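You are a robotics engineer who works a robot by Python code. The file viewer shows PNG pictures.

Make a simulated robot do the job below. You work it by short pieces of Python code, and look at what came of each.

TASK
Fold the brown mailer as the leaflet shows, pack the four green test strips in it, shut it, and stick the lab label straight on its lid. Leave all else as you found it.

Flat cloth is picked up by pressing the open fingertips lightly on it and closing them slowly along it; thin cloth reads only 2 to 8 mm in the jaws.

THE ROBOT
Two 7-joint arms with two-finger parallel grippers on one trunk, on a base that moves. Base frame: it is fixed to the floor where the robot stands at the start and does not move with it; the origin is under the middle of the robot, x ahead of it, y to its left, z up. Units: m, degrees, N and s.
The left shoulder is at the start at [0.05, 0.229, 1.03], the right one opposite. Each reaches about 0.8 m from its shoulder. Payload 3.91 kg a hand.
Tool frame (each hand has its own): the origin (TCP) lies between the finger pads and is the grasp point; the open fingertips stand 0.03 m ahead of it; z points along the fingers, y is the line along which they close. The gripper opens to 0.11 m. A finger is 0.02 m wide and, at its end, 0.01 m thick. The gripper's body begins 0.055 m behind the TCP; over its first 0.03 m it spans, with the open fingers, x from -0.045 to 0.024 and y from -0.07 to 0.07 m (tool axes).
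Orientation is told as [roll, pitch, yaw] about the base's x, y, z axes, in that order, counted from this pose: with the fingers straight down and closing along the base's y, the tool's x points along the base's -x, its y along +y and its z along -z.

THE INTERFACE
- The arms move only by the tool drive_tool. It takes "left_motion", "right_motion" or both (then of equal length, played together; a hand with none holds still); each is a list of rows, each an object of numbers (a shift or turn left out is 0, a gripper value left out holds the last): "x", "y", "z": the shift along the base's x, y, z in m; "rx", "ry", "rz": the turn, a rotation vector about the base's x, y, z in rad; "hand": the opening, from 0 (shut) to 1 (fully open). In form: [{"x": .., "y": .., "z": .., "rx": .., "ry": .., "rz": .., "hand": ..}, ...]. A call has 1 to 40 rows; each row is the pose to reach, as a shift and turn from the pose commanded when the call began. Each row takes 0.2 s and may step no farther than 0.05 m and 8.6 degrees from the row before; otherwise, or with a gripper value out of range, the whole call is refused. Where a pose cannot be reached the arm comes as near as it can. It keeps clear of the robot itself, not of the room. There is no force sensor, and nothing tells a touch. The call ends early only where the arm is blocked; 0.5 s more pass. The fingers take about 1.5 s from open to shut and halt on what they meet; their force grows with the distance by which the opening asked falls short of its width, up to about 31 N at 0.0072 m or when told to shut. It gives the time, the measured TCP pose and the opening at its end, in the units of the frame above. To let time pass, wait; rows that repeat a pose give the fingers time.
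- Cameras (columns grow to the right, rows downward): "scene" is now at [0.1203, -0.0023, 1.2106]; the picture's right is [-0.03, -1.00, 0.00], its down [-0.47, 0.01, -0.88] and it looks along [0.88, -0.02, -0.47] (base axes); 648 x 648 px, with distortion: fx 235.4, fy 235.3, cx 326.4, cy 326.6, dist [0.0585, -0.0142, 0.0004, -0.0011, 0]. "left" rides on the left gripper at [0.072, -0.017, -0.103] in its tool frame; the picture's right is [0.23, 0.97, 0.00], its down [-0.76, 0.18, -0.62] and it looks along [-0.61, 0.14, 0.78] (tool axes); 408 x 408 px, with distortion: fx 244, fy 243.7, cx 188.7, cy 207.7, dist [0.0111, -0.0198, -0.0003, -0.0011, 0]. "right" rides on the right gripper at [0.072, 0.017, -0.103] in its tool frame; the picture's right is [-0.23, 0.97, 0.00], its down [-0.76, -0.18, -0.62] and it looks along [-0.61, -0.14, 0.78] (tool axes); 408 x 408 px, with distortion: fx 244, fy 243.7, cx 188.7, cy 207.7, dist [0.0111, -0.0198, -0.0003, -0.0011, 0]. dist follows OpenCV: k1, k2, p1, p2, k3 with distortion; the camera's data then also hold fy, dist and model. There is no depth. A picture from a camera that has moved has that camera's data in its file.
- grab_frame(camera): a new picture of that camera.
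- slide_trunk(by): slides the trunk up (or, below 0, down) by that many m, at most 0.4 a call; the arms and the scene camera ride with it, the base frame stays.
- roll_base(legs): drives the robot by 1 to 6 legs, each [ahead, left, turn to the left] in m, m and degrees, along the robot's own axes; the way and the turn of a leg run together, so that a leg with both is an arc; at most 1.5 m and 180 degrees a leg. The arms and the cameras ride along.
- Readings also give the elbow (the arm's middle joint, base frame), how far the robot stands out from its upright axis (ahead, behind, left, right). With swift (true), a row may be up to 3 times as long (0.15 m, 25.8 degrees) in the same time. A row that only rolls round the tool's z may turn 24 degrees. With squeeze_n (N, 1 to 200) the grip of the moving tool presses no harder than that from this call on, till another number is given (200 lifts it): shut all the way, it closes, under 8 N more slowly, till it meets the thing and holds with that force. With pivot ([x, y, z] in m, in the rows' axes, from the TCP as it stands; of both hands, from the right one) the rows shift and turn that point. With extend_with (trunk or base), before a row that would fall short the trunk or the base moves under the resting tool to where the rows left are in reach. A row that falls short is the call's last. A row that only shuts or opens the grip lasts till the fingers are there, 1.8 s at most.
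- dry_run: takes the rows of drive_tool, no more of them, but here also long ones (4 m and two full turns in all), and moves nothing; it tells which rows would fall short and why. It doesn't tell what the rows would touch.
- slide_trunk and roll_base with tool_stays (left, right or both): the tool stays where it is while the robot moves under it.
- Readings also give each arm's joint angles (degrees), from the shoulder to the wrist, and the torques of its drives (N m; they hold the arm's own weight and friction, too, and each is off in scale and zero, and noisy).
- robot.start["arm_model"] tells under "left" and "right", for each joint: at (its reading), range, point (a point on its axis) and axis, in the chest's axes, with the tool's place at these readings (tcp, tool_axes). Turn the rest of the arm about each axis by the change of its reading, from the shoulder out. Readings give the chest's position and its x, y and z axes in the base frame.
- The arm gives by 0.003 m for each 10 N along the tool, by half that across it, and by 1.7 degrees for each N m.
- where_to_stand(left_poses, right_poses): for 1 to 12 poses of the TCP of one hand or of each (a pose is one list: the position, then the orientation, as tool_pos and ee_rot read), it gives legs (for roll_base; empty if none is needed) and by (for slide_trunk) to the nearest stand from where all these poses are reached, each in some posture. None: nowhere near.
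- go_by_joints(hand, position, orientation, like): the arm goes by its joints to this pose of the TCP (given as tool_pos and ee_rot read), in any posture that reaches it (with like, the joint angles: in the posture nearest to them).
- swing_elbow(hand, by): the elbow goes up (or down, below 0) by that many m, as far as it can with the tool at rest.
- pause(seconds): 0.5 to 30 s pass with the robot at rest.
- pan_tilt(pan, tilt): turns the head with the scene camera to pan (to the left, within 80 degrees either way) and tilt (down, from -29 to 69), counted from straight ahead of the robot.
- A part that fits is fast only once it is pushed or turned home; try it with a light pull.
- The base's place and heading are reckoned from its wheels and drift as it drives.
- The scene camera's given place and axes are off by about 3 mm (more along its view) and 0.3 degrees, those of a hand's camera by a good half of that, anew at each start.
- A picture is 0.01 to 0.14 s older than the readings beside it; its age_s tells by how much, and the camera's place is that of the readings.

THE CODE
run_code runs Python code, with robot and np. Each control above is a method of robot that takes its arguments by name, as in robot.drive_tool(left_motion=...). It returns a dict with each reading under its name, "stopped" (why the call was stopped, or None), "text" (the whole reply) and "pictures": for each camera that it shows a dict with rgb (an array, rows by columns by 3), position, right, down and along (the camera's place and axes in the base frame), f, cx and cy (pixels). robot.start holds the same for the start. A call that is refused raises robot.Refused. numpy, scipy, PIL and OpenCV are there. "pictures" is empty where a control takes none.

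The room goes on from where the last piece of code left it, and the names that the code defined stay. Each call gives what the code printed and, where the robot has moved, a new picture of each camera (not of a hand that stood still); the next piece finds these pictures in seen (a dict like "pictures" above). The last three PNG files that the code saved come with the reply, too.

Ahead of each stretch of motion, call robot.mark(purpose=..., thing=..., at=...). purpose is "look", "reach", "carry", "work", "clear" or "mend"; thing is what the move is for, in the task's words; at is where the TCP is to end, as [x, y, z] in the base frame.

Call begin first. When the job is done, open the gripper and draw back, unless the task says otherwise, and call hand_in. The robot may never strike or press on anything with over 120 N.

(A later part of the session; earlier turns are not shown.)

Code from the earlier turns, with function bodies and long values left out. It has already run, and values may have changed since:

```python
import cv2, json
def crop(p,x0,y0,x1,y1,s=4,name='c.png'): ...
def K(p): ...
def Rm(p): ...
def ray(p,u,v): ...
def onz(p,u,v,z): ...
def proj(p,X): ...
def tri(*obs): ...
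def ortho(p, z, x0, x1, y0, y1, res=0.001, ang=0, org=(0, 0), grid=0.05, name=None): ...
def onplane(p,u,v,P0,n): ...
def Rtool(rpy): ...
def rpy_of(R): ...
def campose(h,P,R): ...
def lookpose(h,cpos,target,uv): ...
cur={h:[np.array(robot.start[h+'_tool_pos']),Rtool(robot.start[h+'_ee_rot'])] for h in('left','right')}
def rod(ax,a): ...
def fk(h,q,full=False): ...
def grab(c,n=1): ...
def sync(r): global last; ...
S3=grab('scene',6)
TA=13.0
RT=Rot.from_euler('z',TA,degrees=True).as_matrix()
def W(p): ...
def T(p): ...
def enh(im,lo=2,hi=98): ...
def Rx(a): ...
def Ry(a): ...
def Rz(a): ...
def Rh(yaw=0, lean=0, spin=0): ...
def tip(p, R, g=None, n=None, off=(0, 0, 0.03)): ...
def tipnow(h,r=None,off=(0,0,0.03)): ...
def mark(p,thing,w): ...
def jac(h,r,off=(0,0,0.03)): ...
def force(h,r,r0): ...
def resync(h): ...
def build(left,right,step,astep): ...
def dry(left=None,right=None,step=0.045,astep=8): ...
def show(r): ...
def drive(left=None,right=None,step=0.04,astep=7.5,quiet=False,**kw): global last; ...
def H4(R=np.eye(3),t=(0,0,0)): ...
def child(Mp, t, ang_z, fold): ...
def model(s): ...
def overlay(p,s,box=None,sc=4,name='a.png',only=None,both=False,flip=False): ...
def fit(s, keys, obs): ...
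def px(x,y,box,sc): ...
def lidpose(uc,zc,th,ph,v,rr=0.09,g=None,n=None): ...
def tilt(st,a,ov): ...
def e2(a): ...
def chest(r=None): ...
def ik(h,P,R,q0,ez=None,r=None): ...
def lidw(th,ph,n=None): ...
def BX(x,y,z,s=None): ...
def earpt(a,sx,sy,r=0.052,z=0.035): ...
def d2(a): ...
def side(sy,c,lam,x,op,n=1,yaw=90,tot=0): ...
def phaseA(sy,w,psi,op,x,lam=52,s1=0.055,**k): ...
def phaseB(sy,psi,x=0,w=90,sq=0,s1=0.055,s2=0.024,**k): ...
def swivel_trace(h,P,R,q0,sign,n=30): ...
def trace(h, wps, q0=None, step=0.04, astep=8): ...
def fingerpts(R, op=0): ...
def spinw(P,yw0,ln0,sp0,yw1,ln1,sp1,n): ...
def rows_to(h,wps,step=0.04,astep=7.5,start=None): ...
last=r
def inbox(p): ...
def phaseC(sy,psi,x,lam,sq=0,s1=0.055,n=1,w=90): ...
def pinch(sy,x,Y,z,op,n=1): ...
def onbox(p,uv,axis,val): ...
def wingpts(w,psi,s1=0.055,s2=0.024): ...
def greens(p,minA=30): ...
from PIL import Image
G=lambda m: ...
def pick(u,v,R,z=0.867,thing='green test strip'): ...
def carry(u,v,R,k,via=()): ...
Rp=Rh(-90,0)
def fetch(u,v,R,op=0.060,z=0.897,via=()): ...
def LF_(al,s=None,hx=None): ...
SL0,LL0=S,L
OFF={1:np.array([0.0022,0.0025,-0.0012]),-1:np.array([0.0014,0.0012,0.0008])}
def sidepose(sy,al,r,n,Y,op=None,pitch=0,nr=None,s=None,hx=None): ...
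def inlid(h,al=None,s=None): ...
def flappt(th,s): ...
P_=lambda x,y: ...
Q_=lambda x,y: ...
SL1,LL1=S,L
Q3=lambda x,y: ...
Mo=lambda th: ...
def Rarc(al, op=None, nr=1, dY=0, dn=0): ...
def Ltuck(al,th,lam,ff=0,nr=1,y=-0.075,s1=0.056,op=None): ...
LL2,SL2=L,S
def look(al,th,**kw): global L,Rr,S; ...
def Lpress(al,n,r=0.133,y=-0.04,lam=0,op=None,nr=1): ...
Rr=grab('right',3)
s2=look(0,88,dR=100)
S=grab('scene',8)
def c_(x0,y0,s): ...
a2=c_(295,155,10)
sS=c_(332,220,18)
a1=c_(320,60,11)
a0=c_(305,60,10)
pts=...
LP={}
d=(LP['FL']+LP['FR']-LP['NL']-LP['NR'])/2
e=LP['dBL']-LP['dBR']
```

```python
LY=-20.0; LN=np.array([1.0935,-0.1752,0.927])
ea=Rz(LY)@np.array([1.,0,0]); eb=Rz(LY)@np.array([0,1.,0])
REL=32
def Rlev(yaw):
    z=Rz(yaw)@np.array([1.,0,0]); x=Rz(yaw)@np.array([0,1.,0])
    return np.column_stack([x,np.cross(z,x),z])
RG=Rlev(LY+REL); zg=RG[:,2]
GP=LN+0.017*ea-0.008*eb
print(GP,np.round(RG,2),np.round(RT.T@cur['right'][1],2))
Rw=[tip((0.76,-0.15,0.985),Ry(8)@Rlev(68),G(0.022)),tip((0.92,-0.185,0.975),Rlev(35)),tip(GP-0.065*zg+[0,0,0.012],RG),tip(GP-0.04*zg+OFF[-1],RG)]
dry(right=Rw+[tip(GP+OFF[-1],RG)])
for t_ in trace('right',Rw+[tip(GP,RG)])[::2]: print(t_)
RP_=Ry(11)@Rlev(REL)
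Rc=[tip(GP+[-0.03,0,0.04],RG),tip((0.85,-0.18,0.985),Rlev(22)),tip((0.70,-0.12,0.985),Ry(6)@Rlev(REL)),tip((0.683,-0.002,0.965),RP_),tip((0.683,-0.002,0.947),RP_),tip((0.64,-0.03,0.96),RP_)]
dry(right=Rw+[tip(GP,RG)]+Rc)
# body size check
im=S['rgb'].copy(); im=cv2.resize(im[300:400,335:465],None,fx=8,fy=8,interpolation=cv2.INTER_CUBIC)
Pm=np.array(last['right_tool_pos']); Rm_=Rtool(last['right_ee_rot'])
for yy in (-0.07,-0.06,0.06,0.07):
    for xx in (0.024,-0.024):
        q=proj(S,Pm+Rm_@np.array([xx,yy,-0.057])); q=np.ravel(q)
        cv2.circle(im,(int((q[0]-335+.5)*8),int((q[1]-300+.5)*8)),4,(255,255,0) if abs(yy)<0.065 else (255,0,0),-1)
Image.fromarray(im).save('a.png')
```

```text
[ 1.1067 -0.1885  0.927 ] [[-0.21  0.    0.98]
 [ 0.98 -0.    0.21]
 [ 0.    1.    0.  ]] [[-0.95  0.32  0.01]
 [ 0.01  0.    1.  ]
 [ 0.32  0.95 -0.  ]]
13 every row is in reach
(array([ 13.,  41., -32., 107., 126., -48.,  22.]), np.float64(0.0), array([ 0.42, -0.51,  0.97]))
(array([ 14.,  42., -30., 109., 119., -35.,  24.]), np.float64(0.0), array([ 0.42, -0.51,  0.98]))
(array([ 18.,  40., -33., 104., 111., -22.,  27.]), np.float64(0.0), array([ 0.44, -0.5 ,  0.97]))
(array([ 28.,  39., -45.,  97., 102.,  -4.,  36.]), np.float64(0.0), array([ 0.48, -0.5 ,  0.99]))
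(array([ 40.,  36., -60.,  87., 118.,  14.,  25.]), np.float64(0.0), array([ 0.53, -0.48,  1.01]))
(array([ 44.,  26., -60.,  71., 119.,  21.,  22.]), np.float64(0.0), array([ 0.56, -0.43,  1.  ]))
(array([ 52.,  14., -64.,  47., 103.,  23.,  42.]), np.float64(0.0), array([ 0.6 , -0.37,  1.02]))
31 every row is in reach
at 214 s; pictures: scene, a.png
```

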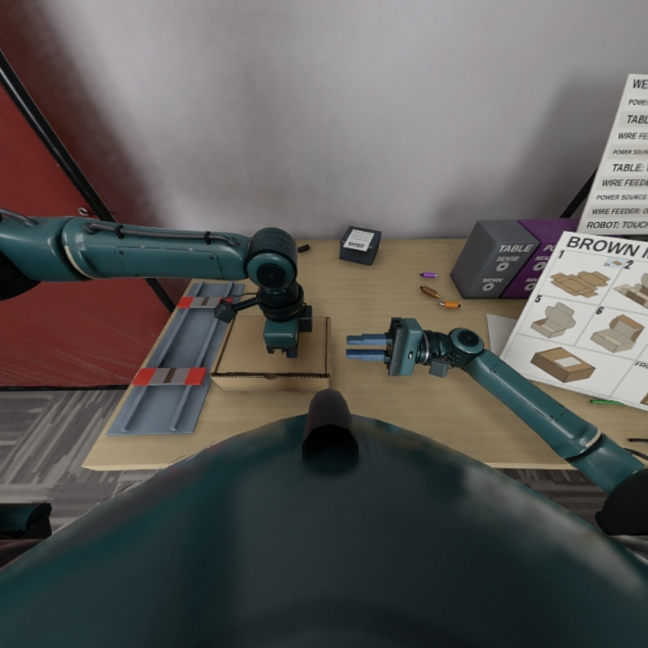

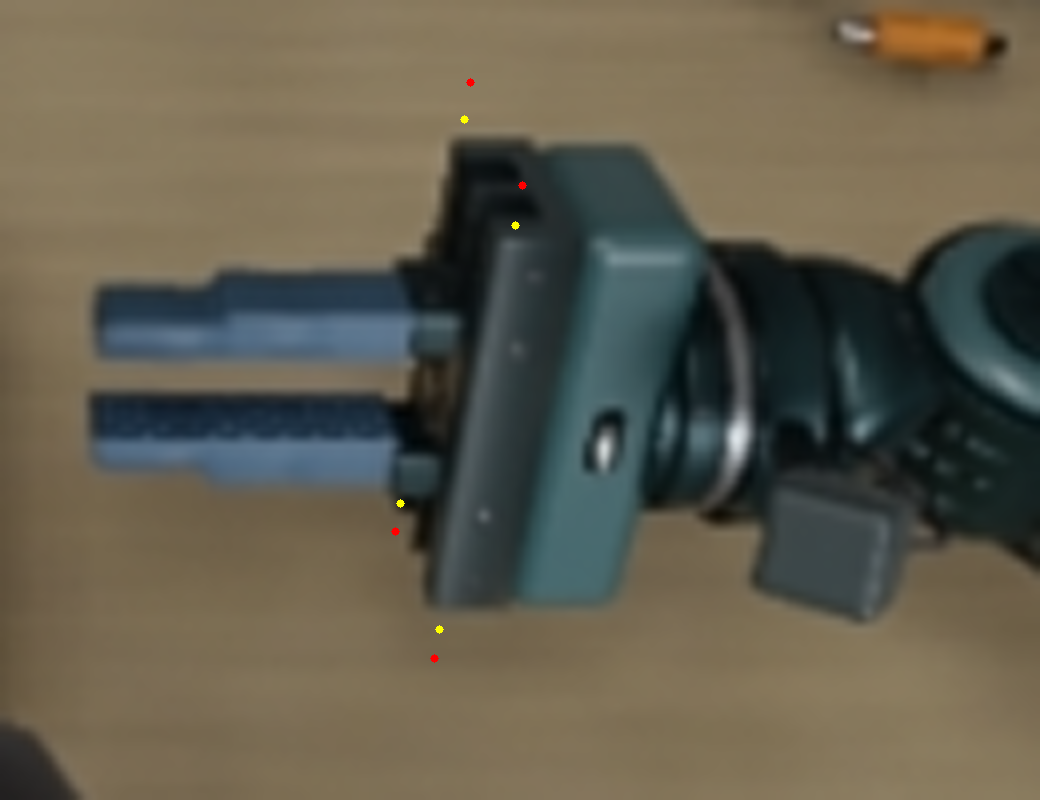

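```python
Lw_=[tip((0.69,-0.005,0.985),Rp),tip((0.765,0.035,1.01),Rp)]
mark('reach','lab label',Rw[-1])
r=drive(left=Lw_,right=Rw)
print(T(r['right_elbow']))
S=grab('scene',4);Rr=grab('right',4); L=grab('left',4)
def marks(p,P,box,sc,name,closed=True):
    x0,y0,x1,y1=box
    im=cv2.resize(p['rgb'][y0:y1,x0:x1],None,fx=sc,fy=sc,interpolation=cv2.INTER_CUBIC)
    for poly,col in P:
        q=np.array([np.ravel(proj(p,W(np.array(x)))) for x in poly])
        q=((q-[x0,y0]+0.5)*sc).astype(np.int32)
        cv2.polylines(im,[q],closed,col,1,cv2.LINE_AA)
    Image.fromarray(im).save(name)
lab=[LP[k] for k in ('NL','NR','FR','FL')]
marks(Rr,[(lab,(0,255,255))],(60,0,340,240),4,'c.png')
marks(S,[(lab,(0,255,255))],(325,215,425,300),10,'a.png')
overlay(L,s2,(0,0,408,280),3,'b.png',only=['lid','wL','wR','sL','sR','front'])
```

```text
t 217.5 stopped None
  left tip [0.7645 0.036  1.0109] cmd [0.765 0.035 1.01 ] open 0.0002 q [94.8, 33.7, -90.7, 99.1, 94.3, -91.1, -24.3] tau [13.51, 0.47, 5.91, -0.51, -0.06, 0.06, 0.0]
  right tip [ 1.0668 -0.197   0.93  ] cmd [ 1.069  -0.1956  0.9278] open 0.0216 q [51.2, 14.4, -63.7, 48.2, 104.1, 22.6, 40.4] tau [14.7, -0.34, 4.23, 4.37, -0.07, 0.24, -0.28]
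[ 0.5926 -0.3729  1.0181]
at 218 s; pictures: scene, right, left, c.png, a.png, b.png
```

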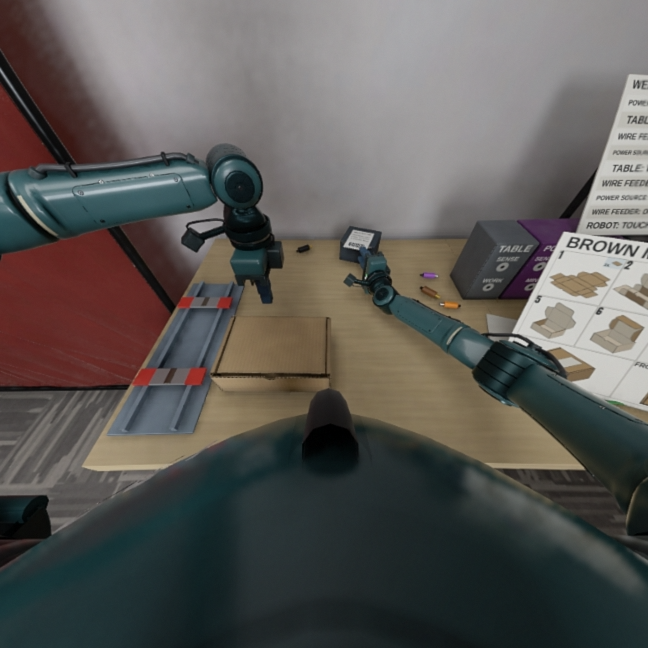

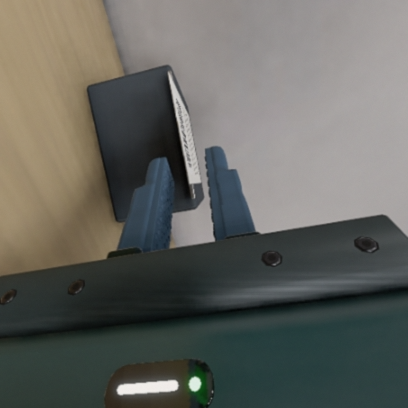

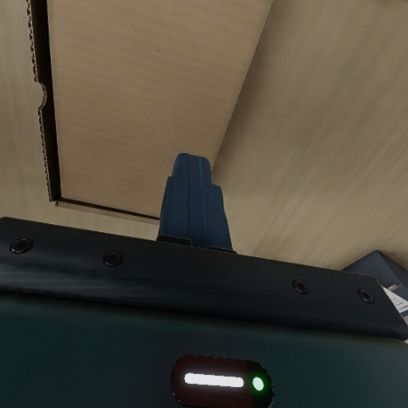

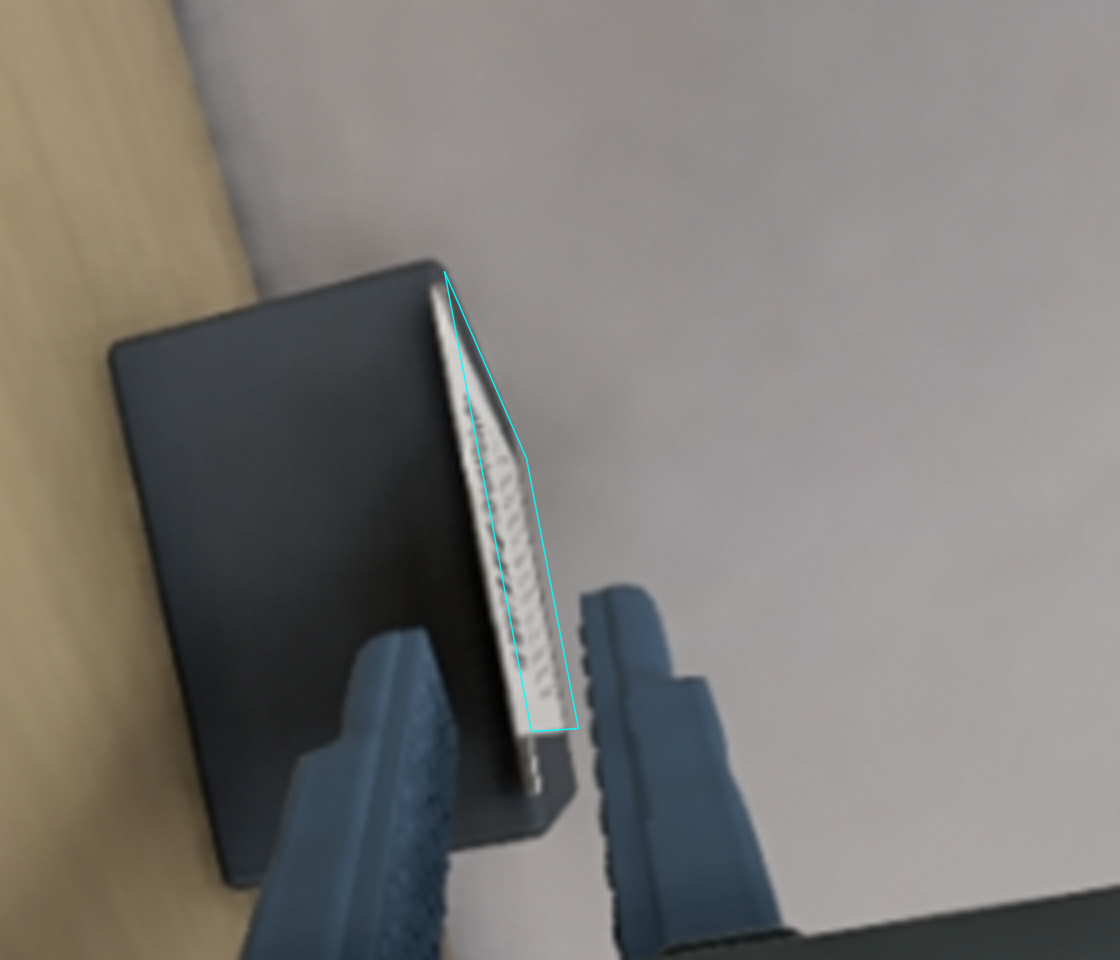

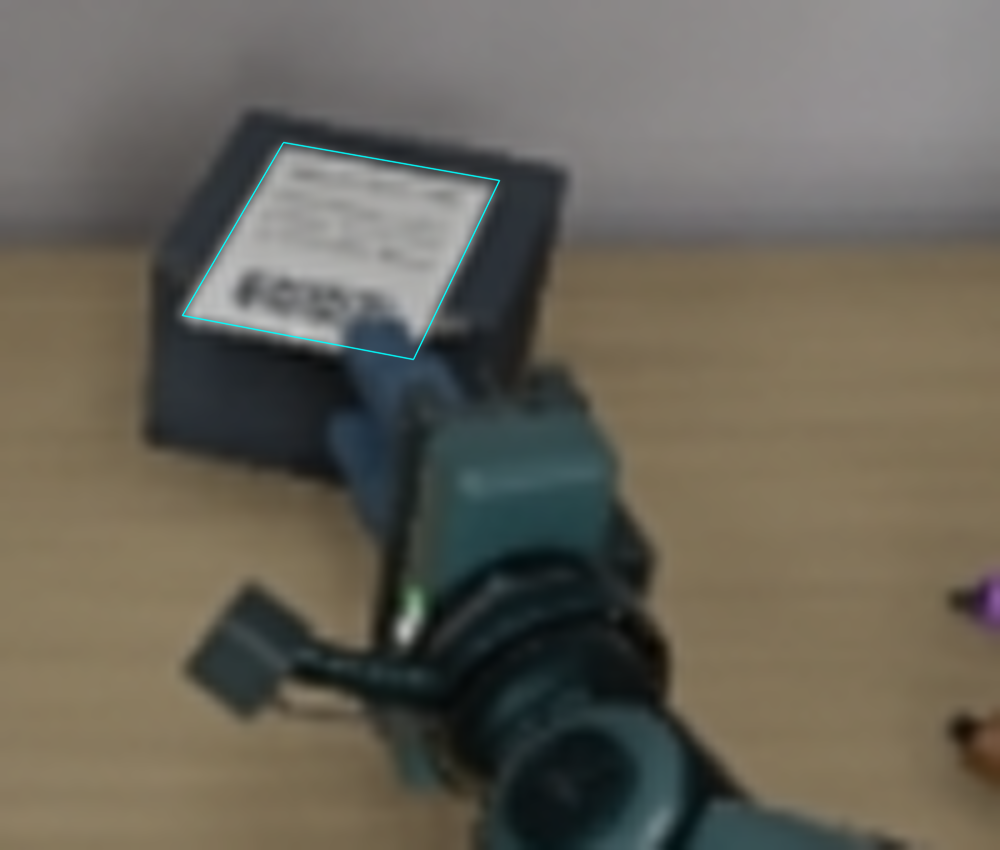

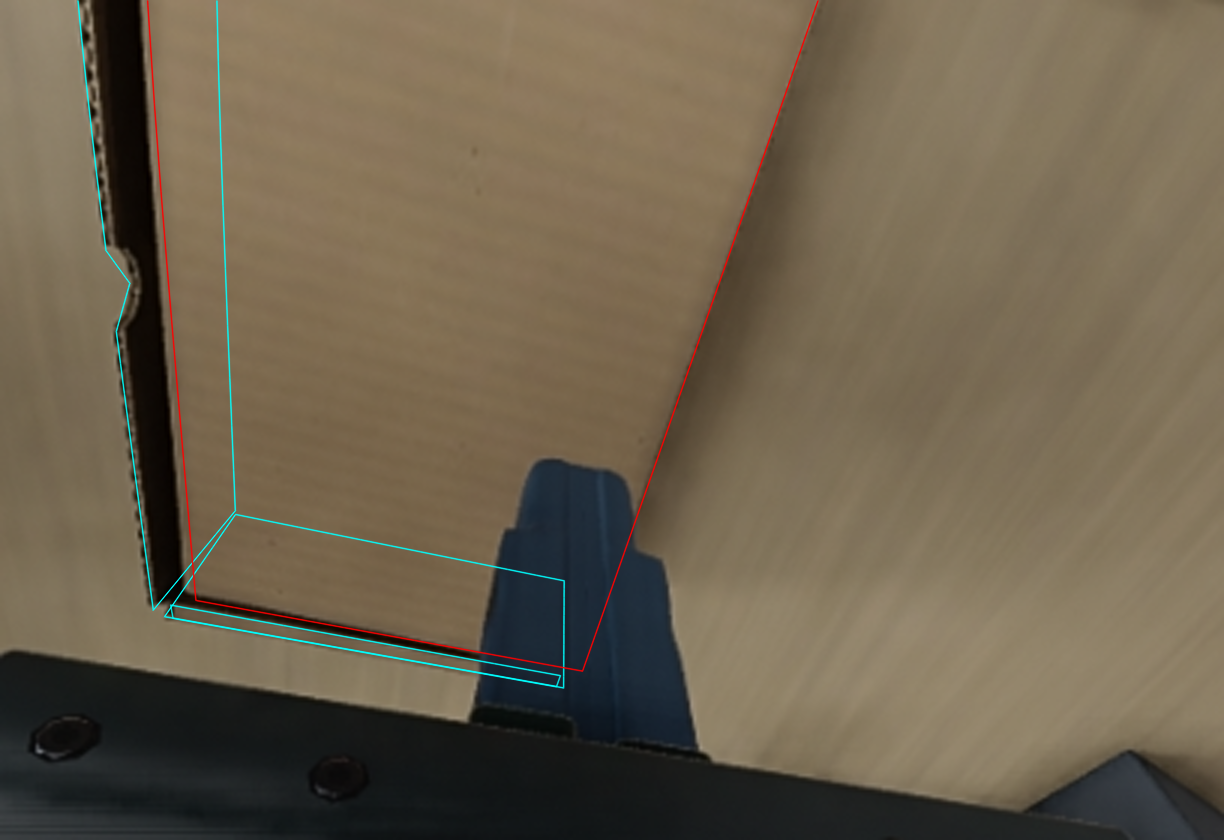

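```python
Pm=np.array(last['right_tool_pos']); Rm_=Rtool(last['right_ee_rot']); op=last['right_opening']
print(last['right_ee_rot'],np.round(RT.T@Rm_,3))
for sy in (1,-1):
    q=np.ravel(proj(Rr,Pm+Rm_@np.array([0.009,sy*op/2,0.03]))); print(sy,(q-[60,0]+0.5)*4)
cR=c_(60,0,4)
for k,xy in (('NL',(433,283)),('NR',(521,736))):
    X,e=tri((Rr,*cR(*xy)),pts[k][0],pts[k][1]); print(k,np.round(T(X),4),e)
    # on the ray, at the known ground position
    o=T(np.array(Rr['position'])); d=T(np.array(Rr['position'])+ray(Rr,*cR(*xy)))-o if np.shape(ray(Rr,*cR(*xy)))==(3,) else None
    if d is not None:
        t=((LP[k]-o)[:2]@d[:2])/(d[:2]@d[:2]); print('  ray',np.round(o+t*d,4))
```

```text
[90.0, -0.3, -64.9] [[-0.21  -0.001  0.978]
 [ 0.978  0.005  0.21 ]
 [-0.005  1.    -0.   ]]
1 [587.431  605.7388]
-1 [446.3183 636.2776]
NL [ 1.1094 -0.1397  0.9246] [0.0004, 0.0019, 0.002]
NR [ 1.0818 -0.2123  0.9246] [0.0002, 0.0021, 0.0021]
at 218 s; pictures: none, as the robot has not moved
```

```python
OG=np.array([0.002,0.0014,-0.0016])
w=tip(GP+OG,RG,G(0.016),3); mark('reach','lab label',w)
r=drive(right=[w,(None,None,0.0,1)]); rg0=r
Rr0=grab('right',3)
Pg=np.array(r['right_tool_pos']); Rg=Rtool(r['right_ee_rot'])
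w=tip(GP+OG-0.010*ea+[0,0,0.012],RG,None,3); mark('carry','lab label',w)
r=drive(right=[w]); print(force('right',r,rg0))
S=grab('scene',4);Rr=grab('right',4)
im=np.hstack([cv2.resize(p['rgb'][20:240,80:280],None,fx=4,fy=4,interpolation=cv2.INTER_CUBIC) for p in (Rr0,Rr)])
Image.fromarray(im).save('c.png')
marks(S,[(lab,(0,255,255))],(325,215,425,300),10,'a.png')
```

```text
t 219.3 stopped None
  left tip [0.7646 0.0362 1.0108] cmd [0.765 0.035 1.01 ] open 0.0002 q [94.8, 33.7, -90.7, 99.1, 94.3, -91.1, -24.3] tau [13.7, 0.56, 5.83, -0.39, -0.12, 0.03, 0.04]
  right tip [ 1.1068 -0.1868  0.9256] cmd [ 1.1087 -0.1871  0.9254] open 0.0 q [62.3, -2.4, -81.0, 10.2, 77.9, 25.4, 86.9] tau [16.83, -1.2, 1.6, 1.94, 0.16, 0.56, -0.27]
t 220.2 stopped None
  left tip [0.7646 0.0362 1.0109] cmd [0.765 0.035 1.01 ] open 0.0002 q [94.9, 33.7, -90.6, 99.1, 94.4, -91.3, -24.3] tau [13.65, -0.07, 5.8, -0.44, -0.12, 0.01, 0.05]
  right tip [ 1.0981 -0.1835  0.9375] cmd [ 1.0993 -0.1837  0.9374] open 0.0 q [58.4, 6.6, -69.4, 31.4, 92.6, 21.7, 58.7] tau [16.3, -0.68, 2.79, 3.35, -0.13, 0.51, -0.18]
[-12.9  -2.6   4.2]
at 220 s; pictures: scene, right, c.png, a.png
```

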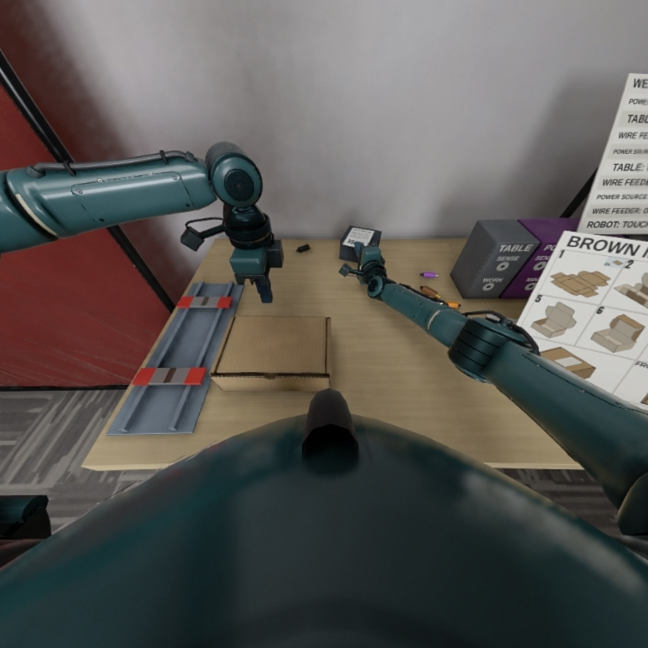

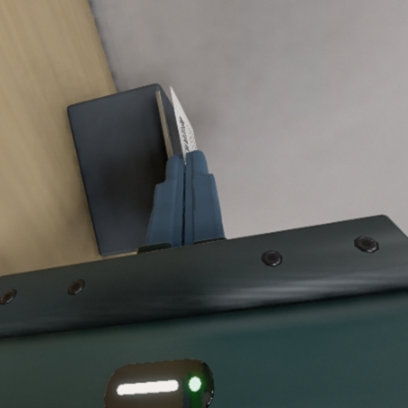

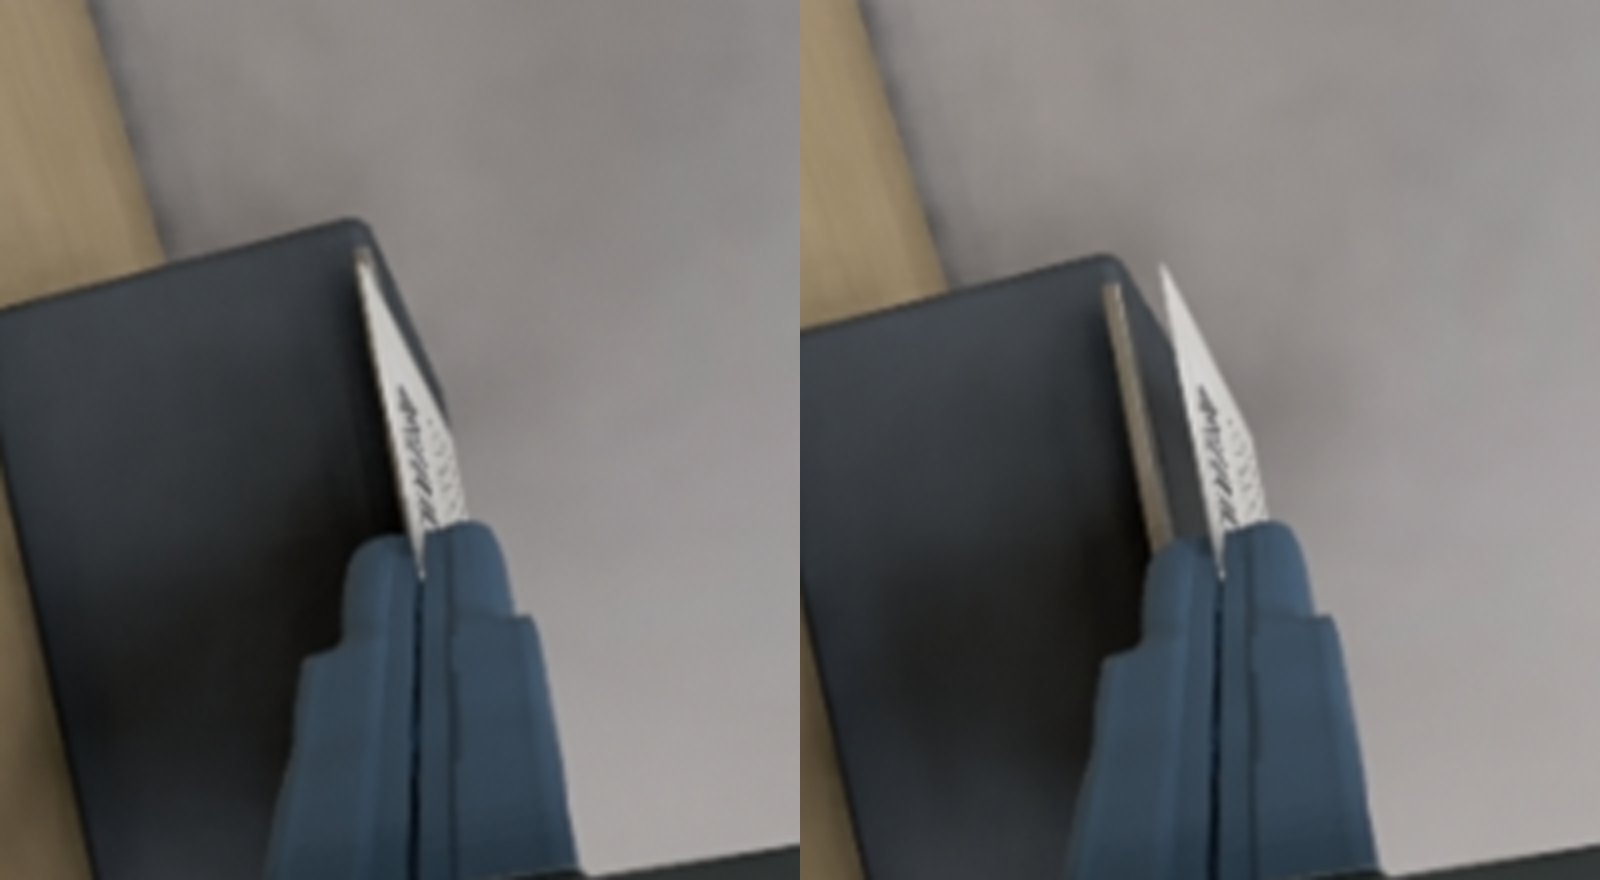

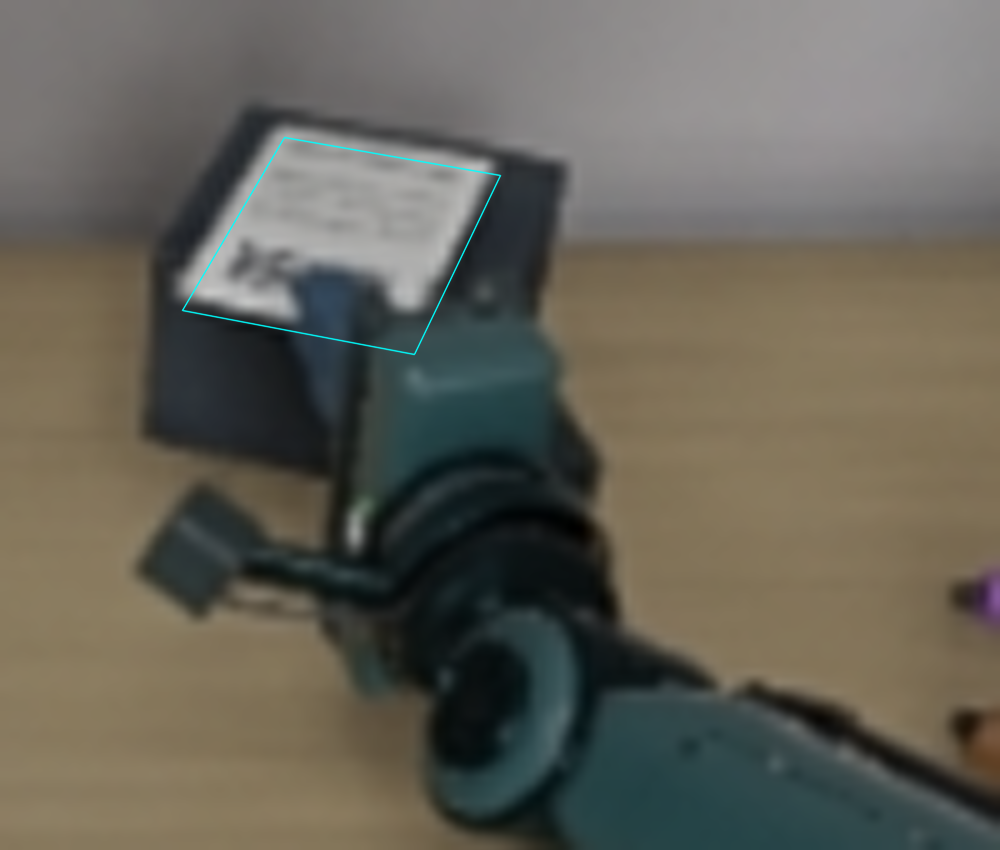

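```python
S=grab('scene',8); L=grab('left',6); SLid,LLid=S,L
ortho(S,0.927,0.62,0.82,-0.11,0.16,res=0.00025,ang=TA,name='a.png',grid=0.02)
ortho(L,0.927,0.62,0.82,-0.11,0.16,res=0.00025,ang=TA,name='b.png',grid=0.02)
# the leaflet's view from above, rectified
c3=c_(430,185,6)
src=np.float32([c3(722,895),c3(1032,965),c3(1137,806),c3(810,744)])
def und(p,q):
    d=np.array([ray(p,*x) for x in q]); R_=np.array([p['right'],p['down'],p['along']]); c=d@R_.T
    return np.float32(c[:,:2]/c[:,2:])
Hm=cv2.getPerspectiveTransform(und(S3,src),np.float32([[-0.1188,-0.0785],[0.1188,-0.0785],[0.1188,0.0785],[-0.1188,0.0785]]))
q=und(S3,[c3(863,907),c3(966,928),c3(1033,811),c3(930,792)])
print(np.round(cv2.perspectiveTransform(q[None],Hm)[0],4))
```

```text
Traceback (most recent call last):
  File "code123", line 11, in <module>
    Hm=cv2.getPerspectiveTransform(und(S3,src),np.float32([[-0.1188,-0.0785],[0.1188,-0.0785],[0.1188,0.0785],[-0.1188,0.0785]]))
                                   ~~~^^^^^^^^
  File "code123", line 10, in und
    return np.float32(c[:,:2]/c[:,2:])
                      ~~~~~~~^~~~~~~~
ValueError: operands could not be broadcast together with shapes (4,2,3) (4,0,3)
at 220 s; pictures: a.png, b.png
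```

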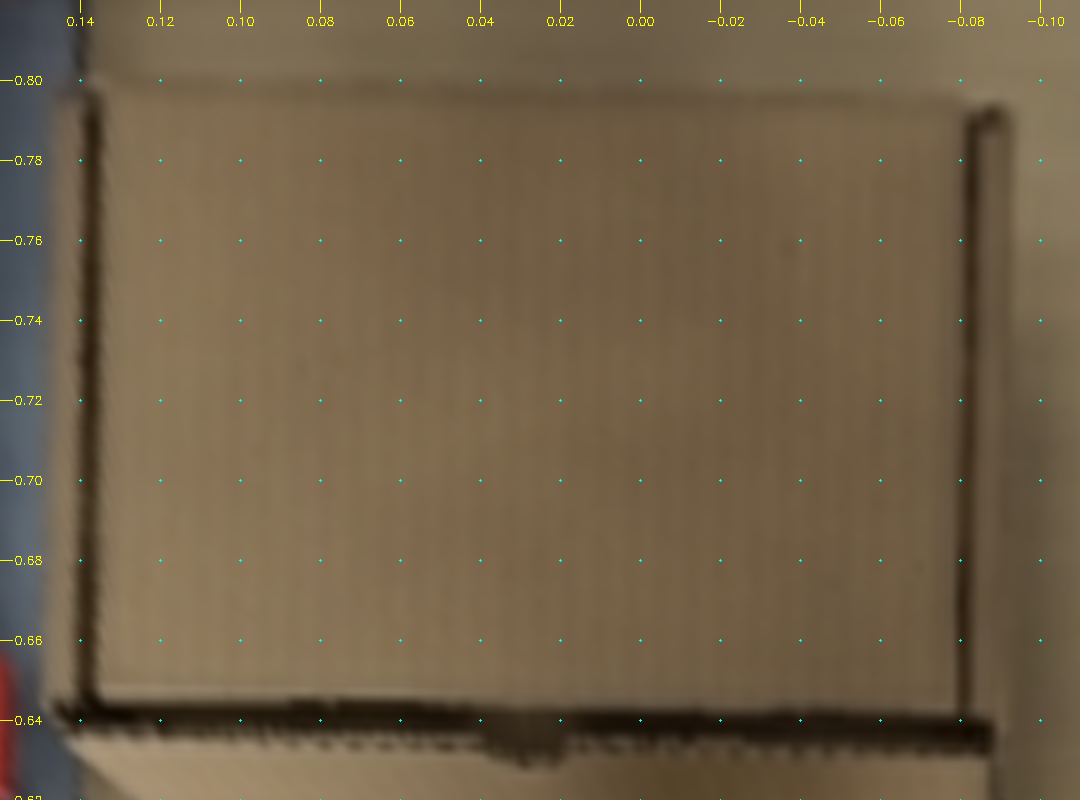

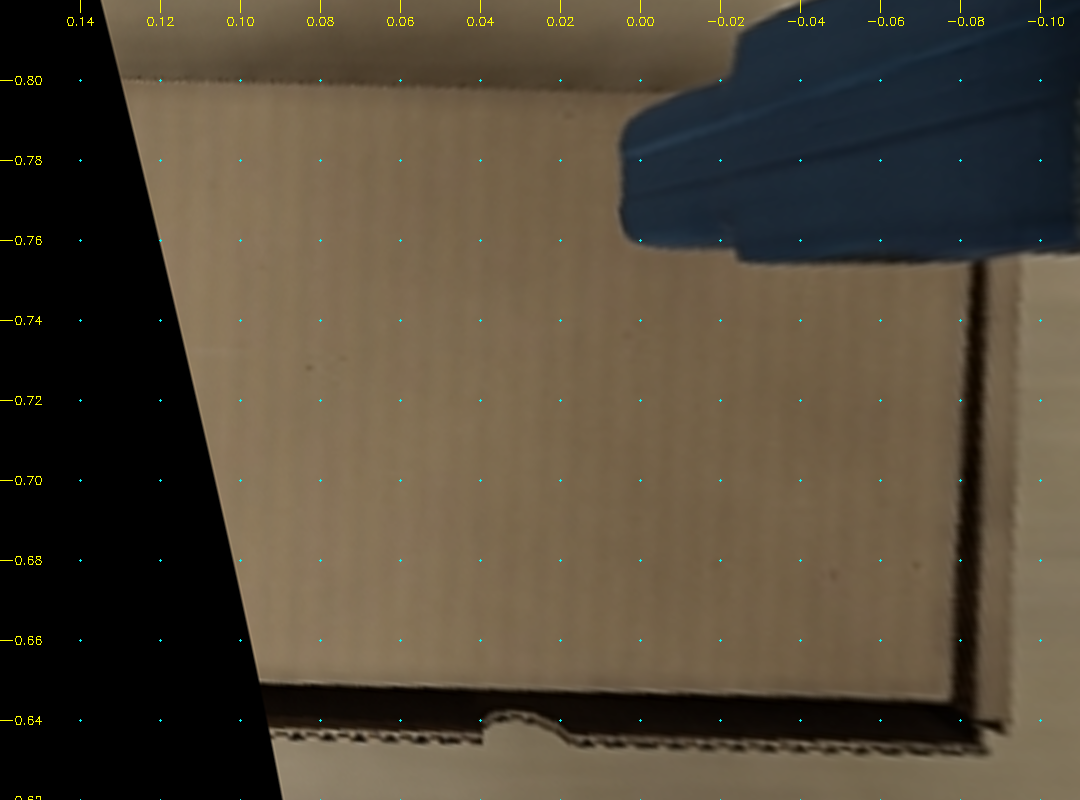

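```python
def und(p,q):
    d=np.array([ray(p,*x)[1] for x in q]); R_=np.array([p['right'],p['down'],p['along']]); c=d@R_.T
    return np.float32(c[:,:2]/c[:,2:])
Hm=cv2.getPerspectiveTransform(und(S3,src),np.float32([[-0.1188,-0.0785],[0.1188,-0.0785],[0.1188,0.0785],[-0.1188,0.0785]]))
q=und(S3,[c3(863,907),c3(966,928),c3(1033,811),c3(930,792)])
o=cv2.perspectiveTransform(q[None],Hm)[0]; print(np.round(o,4),o.mean(0))
# rectified picture
xs,ys=np.meshgrid(np.linspace(-0.15,0.15,900),np.linspace(0.11,-0.11,660))
n_=cv2.perspectiveTransform(np.float32(np.stack([xs,ys],-1).reshape(1,-1,2)),np.linalg.inv(Hm))[0]
X=np.array(S3['position'])+n_[:,:1]*np.array(S3['right'])+n_[:,1:]*np.array(S3['down'])+np.array(S3['along'])
uvp=np.array(proj(S3,X)).reshape(660,900,2).astype(np.float32)
Image.fromarray(cv2.remap(S3['rgb'],uvp[...,0],uvp[...,1],cv2.INTER_CUBIC)).save('a.png')
```

```text
[[-0.0153 -0.0603]
 [ 0.0614 -0.0586]
 [ 0.0563  0.057 ]
 [-0.0179  0.0561]] [ 0.0211 -0.0014]
at 220 s; pictures: a.png
```

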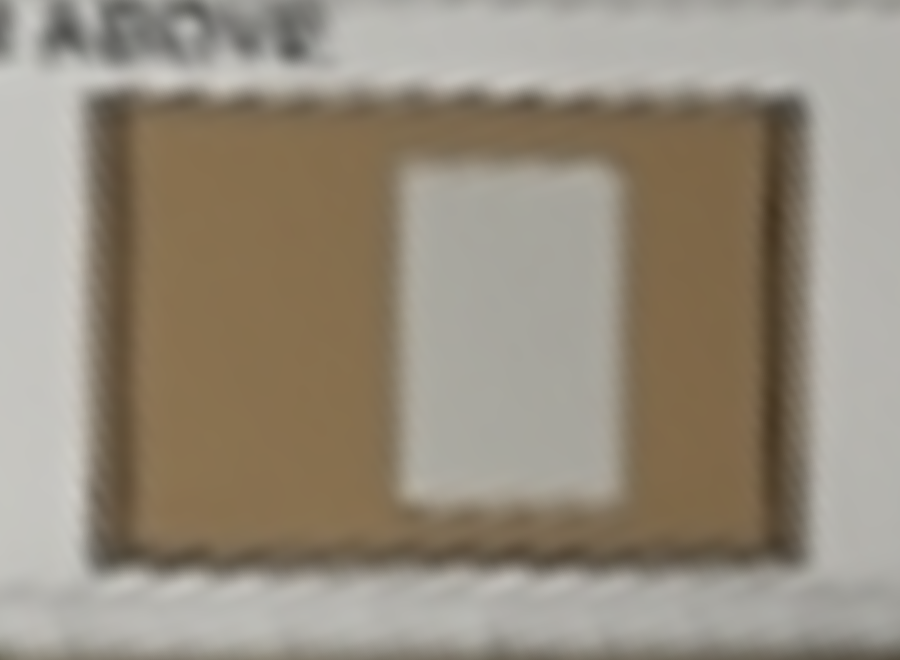

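```python
Pgt=T(Pg); Rgt=RT.T@Rg
FE0=np.array([1.2022,-0.2164,0.9256]); LY0=-20.0
def Rlabel(FE,yaw,tau,op=None,nr=None,off=np.array([0.0018,0.001,0.0])):
    Q=Rz(yaw)@Ry(tau)@Rz(-LY0); R=Q@Rgt; P=np.array(FE)+Q@(Pgt-FE0)
    return tip(P+R@np.array([0,0,0.03])+off,R,None if op is None else G(op),nr)
def labelnow(r=None,d=(0,0,0)):
    r=r or last
    P=T(np.array(r['right_tool_pos'])); R=RT.T@Rtool(r['right_ee_rot']); Q=R@Rgt.T
    c=[FE0+Rz(LY0)@(np.array([d[0],d[1],0])+Rz(d[2])@np.array([a,b,0])) for a,b in ((-0.116,0.03875),(-0.116,-0.03875),(0,-0.03875),(0,0.03875))]
    return [P+Q@(x-Pgt) for x in c]
LIDC=np.array([0.722,0.0268,0.0]); LYAW=-1.5
FET=LIDC+Rz(LYAW)@np.array([0.058,-0.021,0.9285]); print(FET)
Rc=[Rlabel((1.14,-0.195,0.975),-19,2),Rlabel((0.95,-0.185,0.975),-12,6),Rlabel((0.81,-0.10,0.968),-4,10),Rlabel(FET+[0,-0.02,0.028],LYAW,11),Rlabel(FET+[0,0,0.012],LYAW,11,nr=2)]
for w in Rc: print(np.round(T(w[0]+w[1]@np.array([0,0,0.03])),3))
mark('carry','lab label',Rc[-1])
r=drive(right=Rc)
S=grab('scene',6); L=grab('left',6); Rr=grab('right',3)
ln=labelnow(); print(np.round(ln,4))
marks(L,[(ln,(0,255,255))],(0,0,300,240),4,'b.png')
marks(S,[(ln,(0,255,255))],(205,300,345,400),8,'a.png')
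```

```text
[0.7794 0.0043 0.9285]
[ 1.046 -0.166  0.978]
[ 0.854 -0.168  0.985]
[ 0.713 -0.097  0.985]
[ 0.683 -0.017  0.976]
[0.683 0.003 0.96 ]
t 223.9 stopped None
  left tip [0.7646 0.0362 1.0109] cmd [0.765 0.035 1.01 ] open 0.0002 q [94.9, 33.7, -90.6, 99.1, 94.3, -91.2, -24.3] tau [13.65, 0.65, 5.85, -0.42, -0.1, 0.06, 0.03]
  right tip [0.683  0.0027 0.9599] cmd [0.6832 0.003  0.9595] open 0.0 q [29.4, 21.4, -84.7, 124.1, 139.3, 64.4, -14.0] tau [6.48, -2.15, 3.42, 5.93, -0.7, -0.55, -0.23]
[[ 0.6682  0.0467  0.9628]
 [ 0.6662 -0.0308  0.963 ]
 [ 0.7801 -0.0337  0.9411]
 [ 0.7821  0.0438  0.9409]]
at 224 s; pictures: scene, right, b.png, a.png
```

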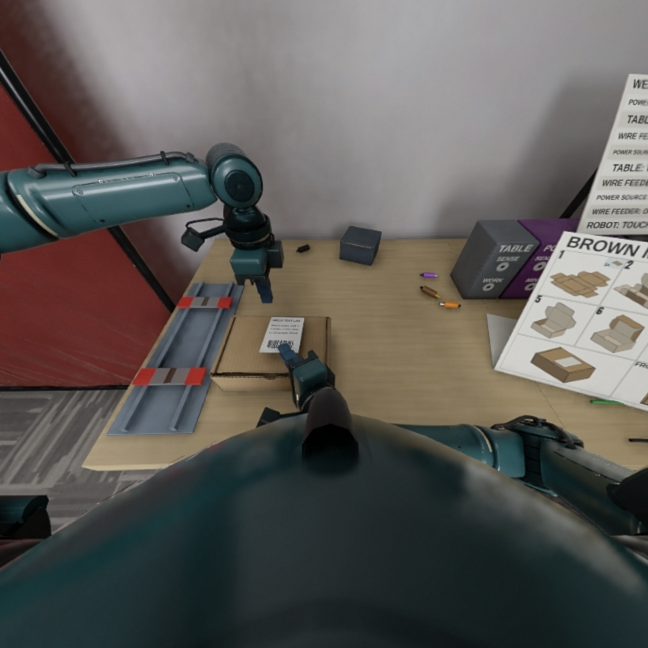

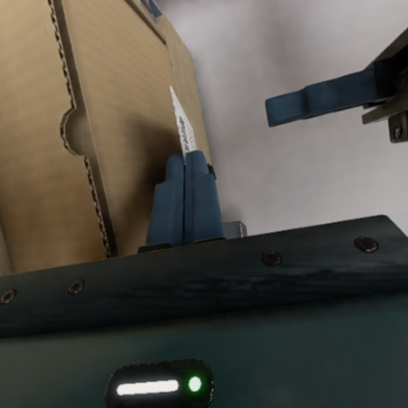

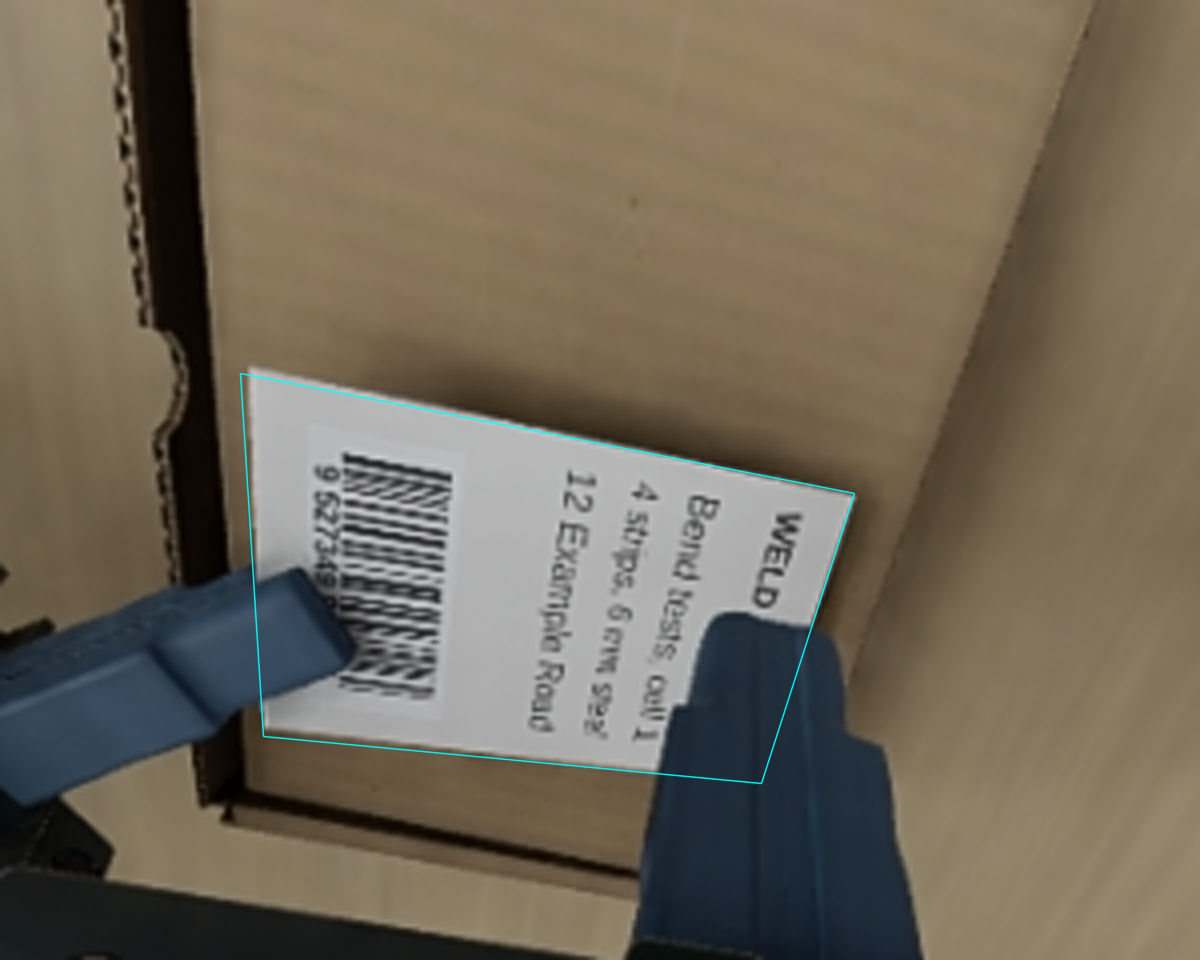

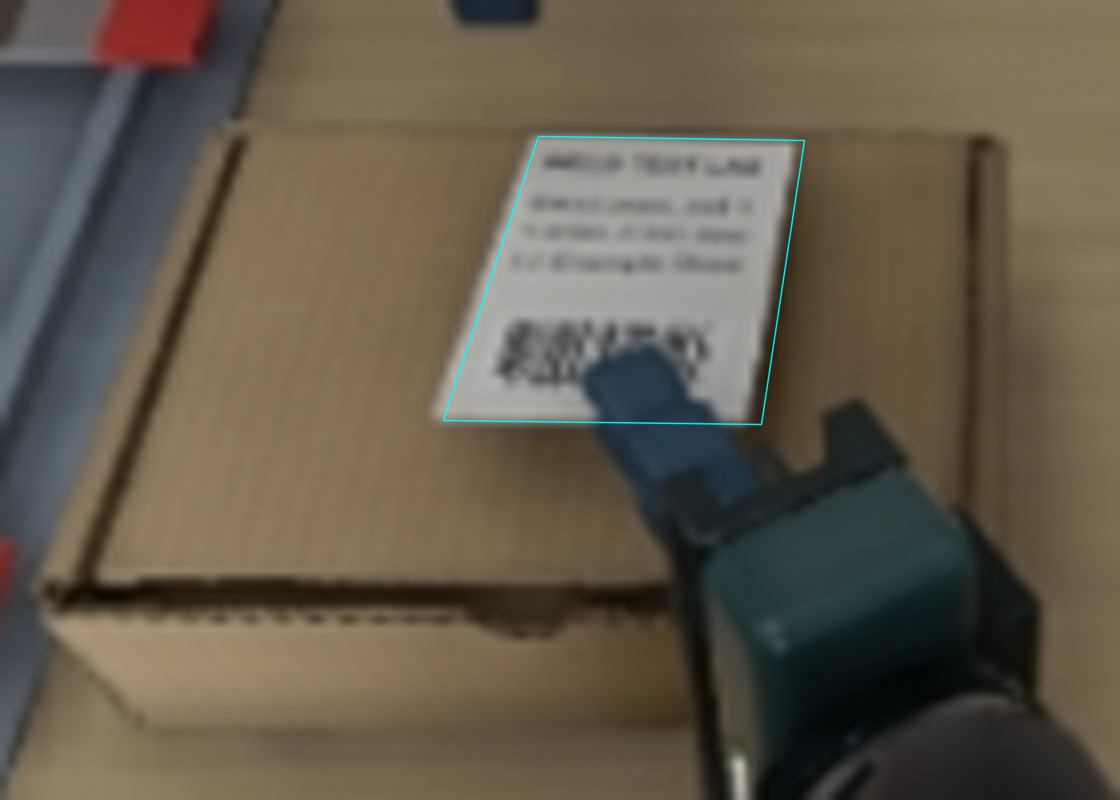

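```python
FE1=FET+np.array([-0.002,-0.001,0.0]); Y1=-0.7
Rc=[Rlabel(FE1+[0,0,0.004],Y1,11,nr=2),Rlabel(FE1+[0,0,-0.0008],Y1,11,nr=2),Rlabel(FE1+[0,0,-0.0008],Y1,11,nr=2)]
RLp=Rh(-91.5,0)
Lc=[tip((0.765,0.012,0.965),RLp,None,2),tip((0.765,0.005,0.940),RLp,None,2),tip((0.765,0.005,0.9305),RLp,None,2)]
mark('carry','lab label',Rc[-1])
rb_=last
r=drive(left=Lc,right=Rc); print(force('left',r,rb_),force('right',r,rb_))
S=grab('scene',6); L=grab('left',4); Rr=grab('right',3)
ln=labelnow(); print(np.round(ln,4))
marks(L,[(ln,(0,255,255))],(0,0,300,240),4,'b.png')
crop(Rr,60,0,300,260,4,'c.png')
marks(S,[(ln,(0,255,255))],(205,300,345,400),8,'a.png')
```

```text
t 225.3 stopped None
  left tip [0.7625 0.0028 0.9328] cmd [0.765  0.005  0.9305] open 0.0002 q [88.2, 28.1, -95.9, 96.6, 87.7, -83.3, -22.6] tau [12.52, 0.53, 4.97, 0.69, 0.1, 0.13, 0.06]
  right tip [ 0.6796 -0.0005  0.9463] cmd [0.6812 0.0006 0.9467] open 0.0 q [29.1, 23.0, -85.9, 123.1, 137.3, 62.7, -11.3] tau [6.17, -2.25, 3.37, 5.44, -0.69, -0.65, -0.24]
[-2.5  0.2 -1.3] [ 0.8  1.2 -1. ]
[[ 0.6645  0.0433  0.9494]
 [ 0.6631 -0.0341  0.9493]
 [ 0.7771 -0.0361  0.9276]
 [ 0.7784  0.0414  0.9277]]
at 225 s; pictures: scene, right, left, b.png, c.png, a.png
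```

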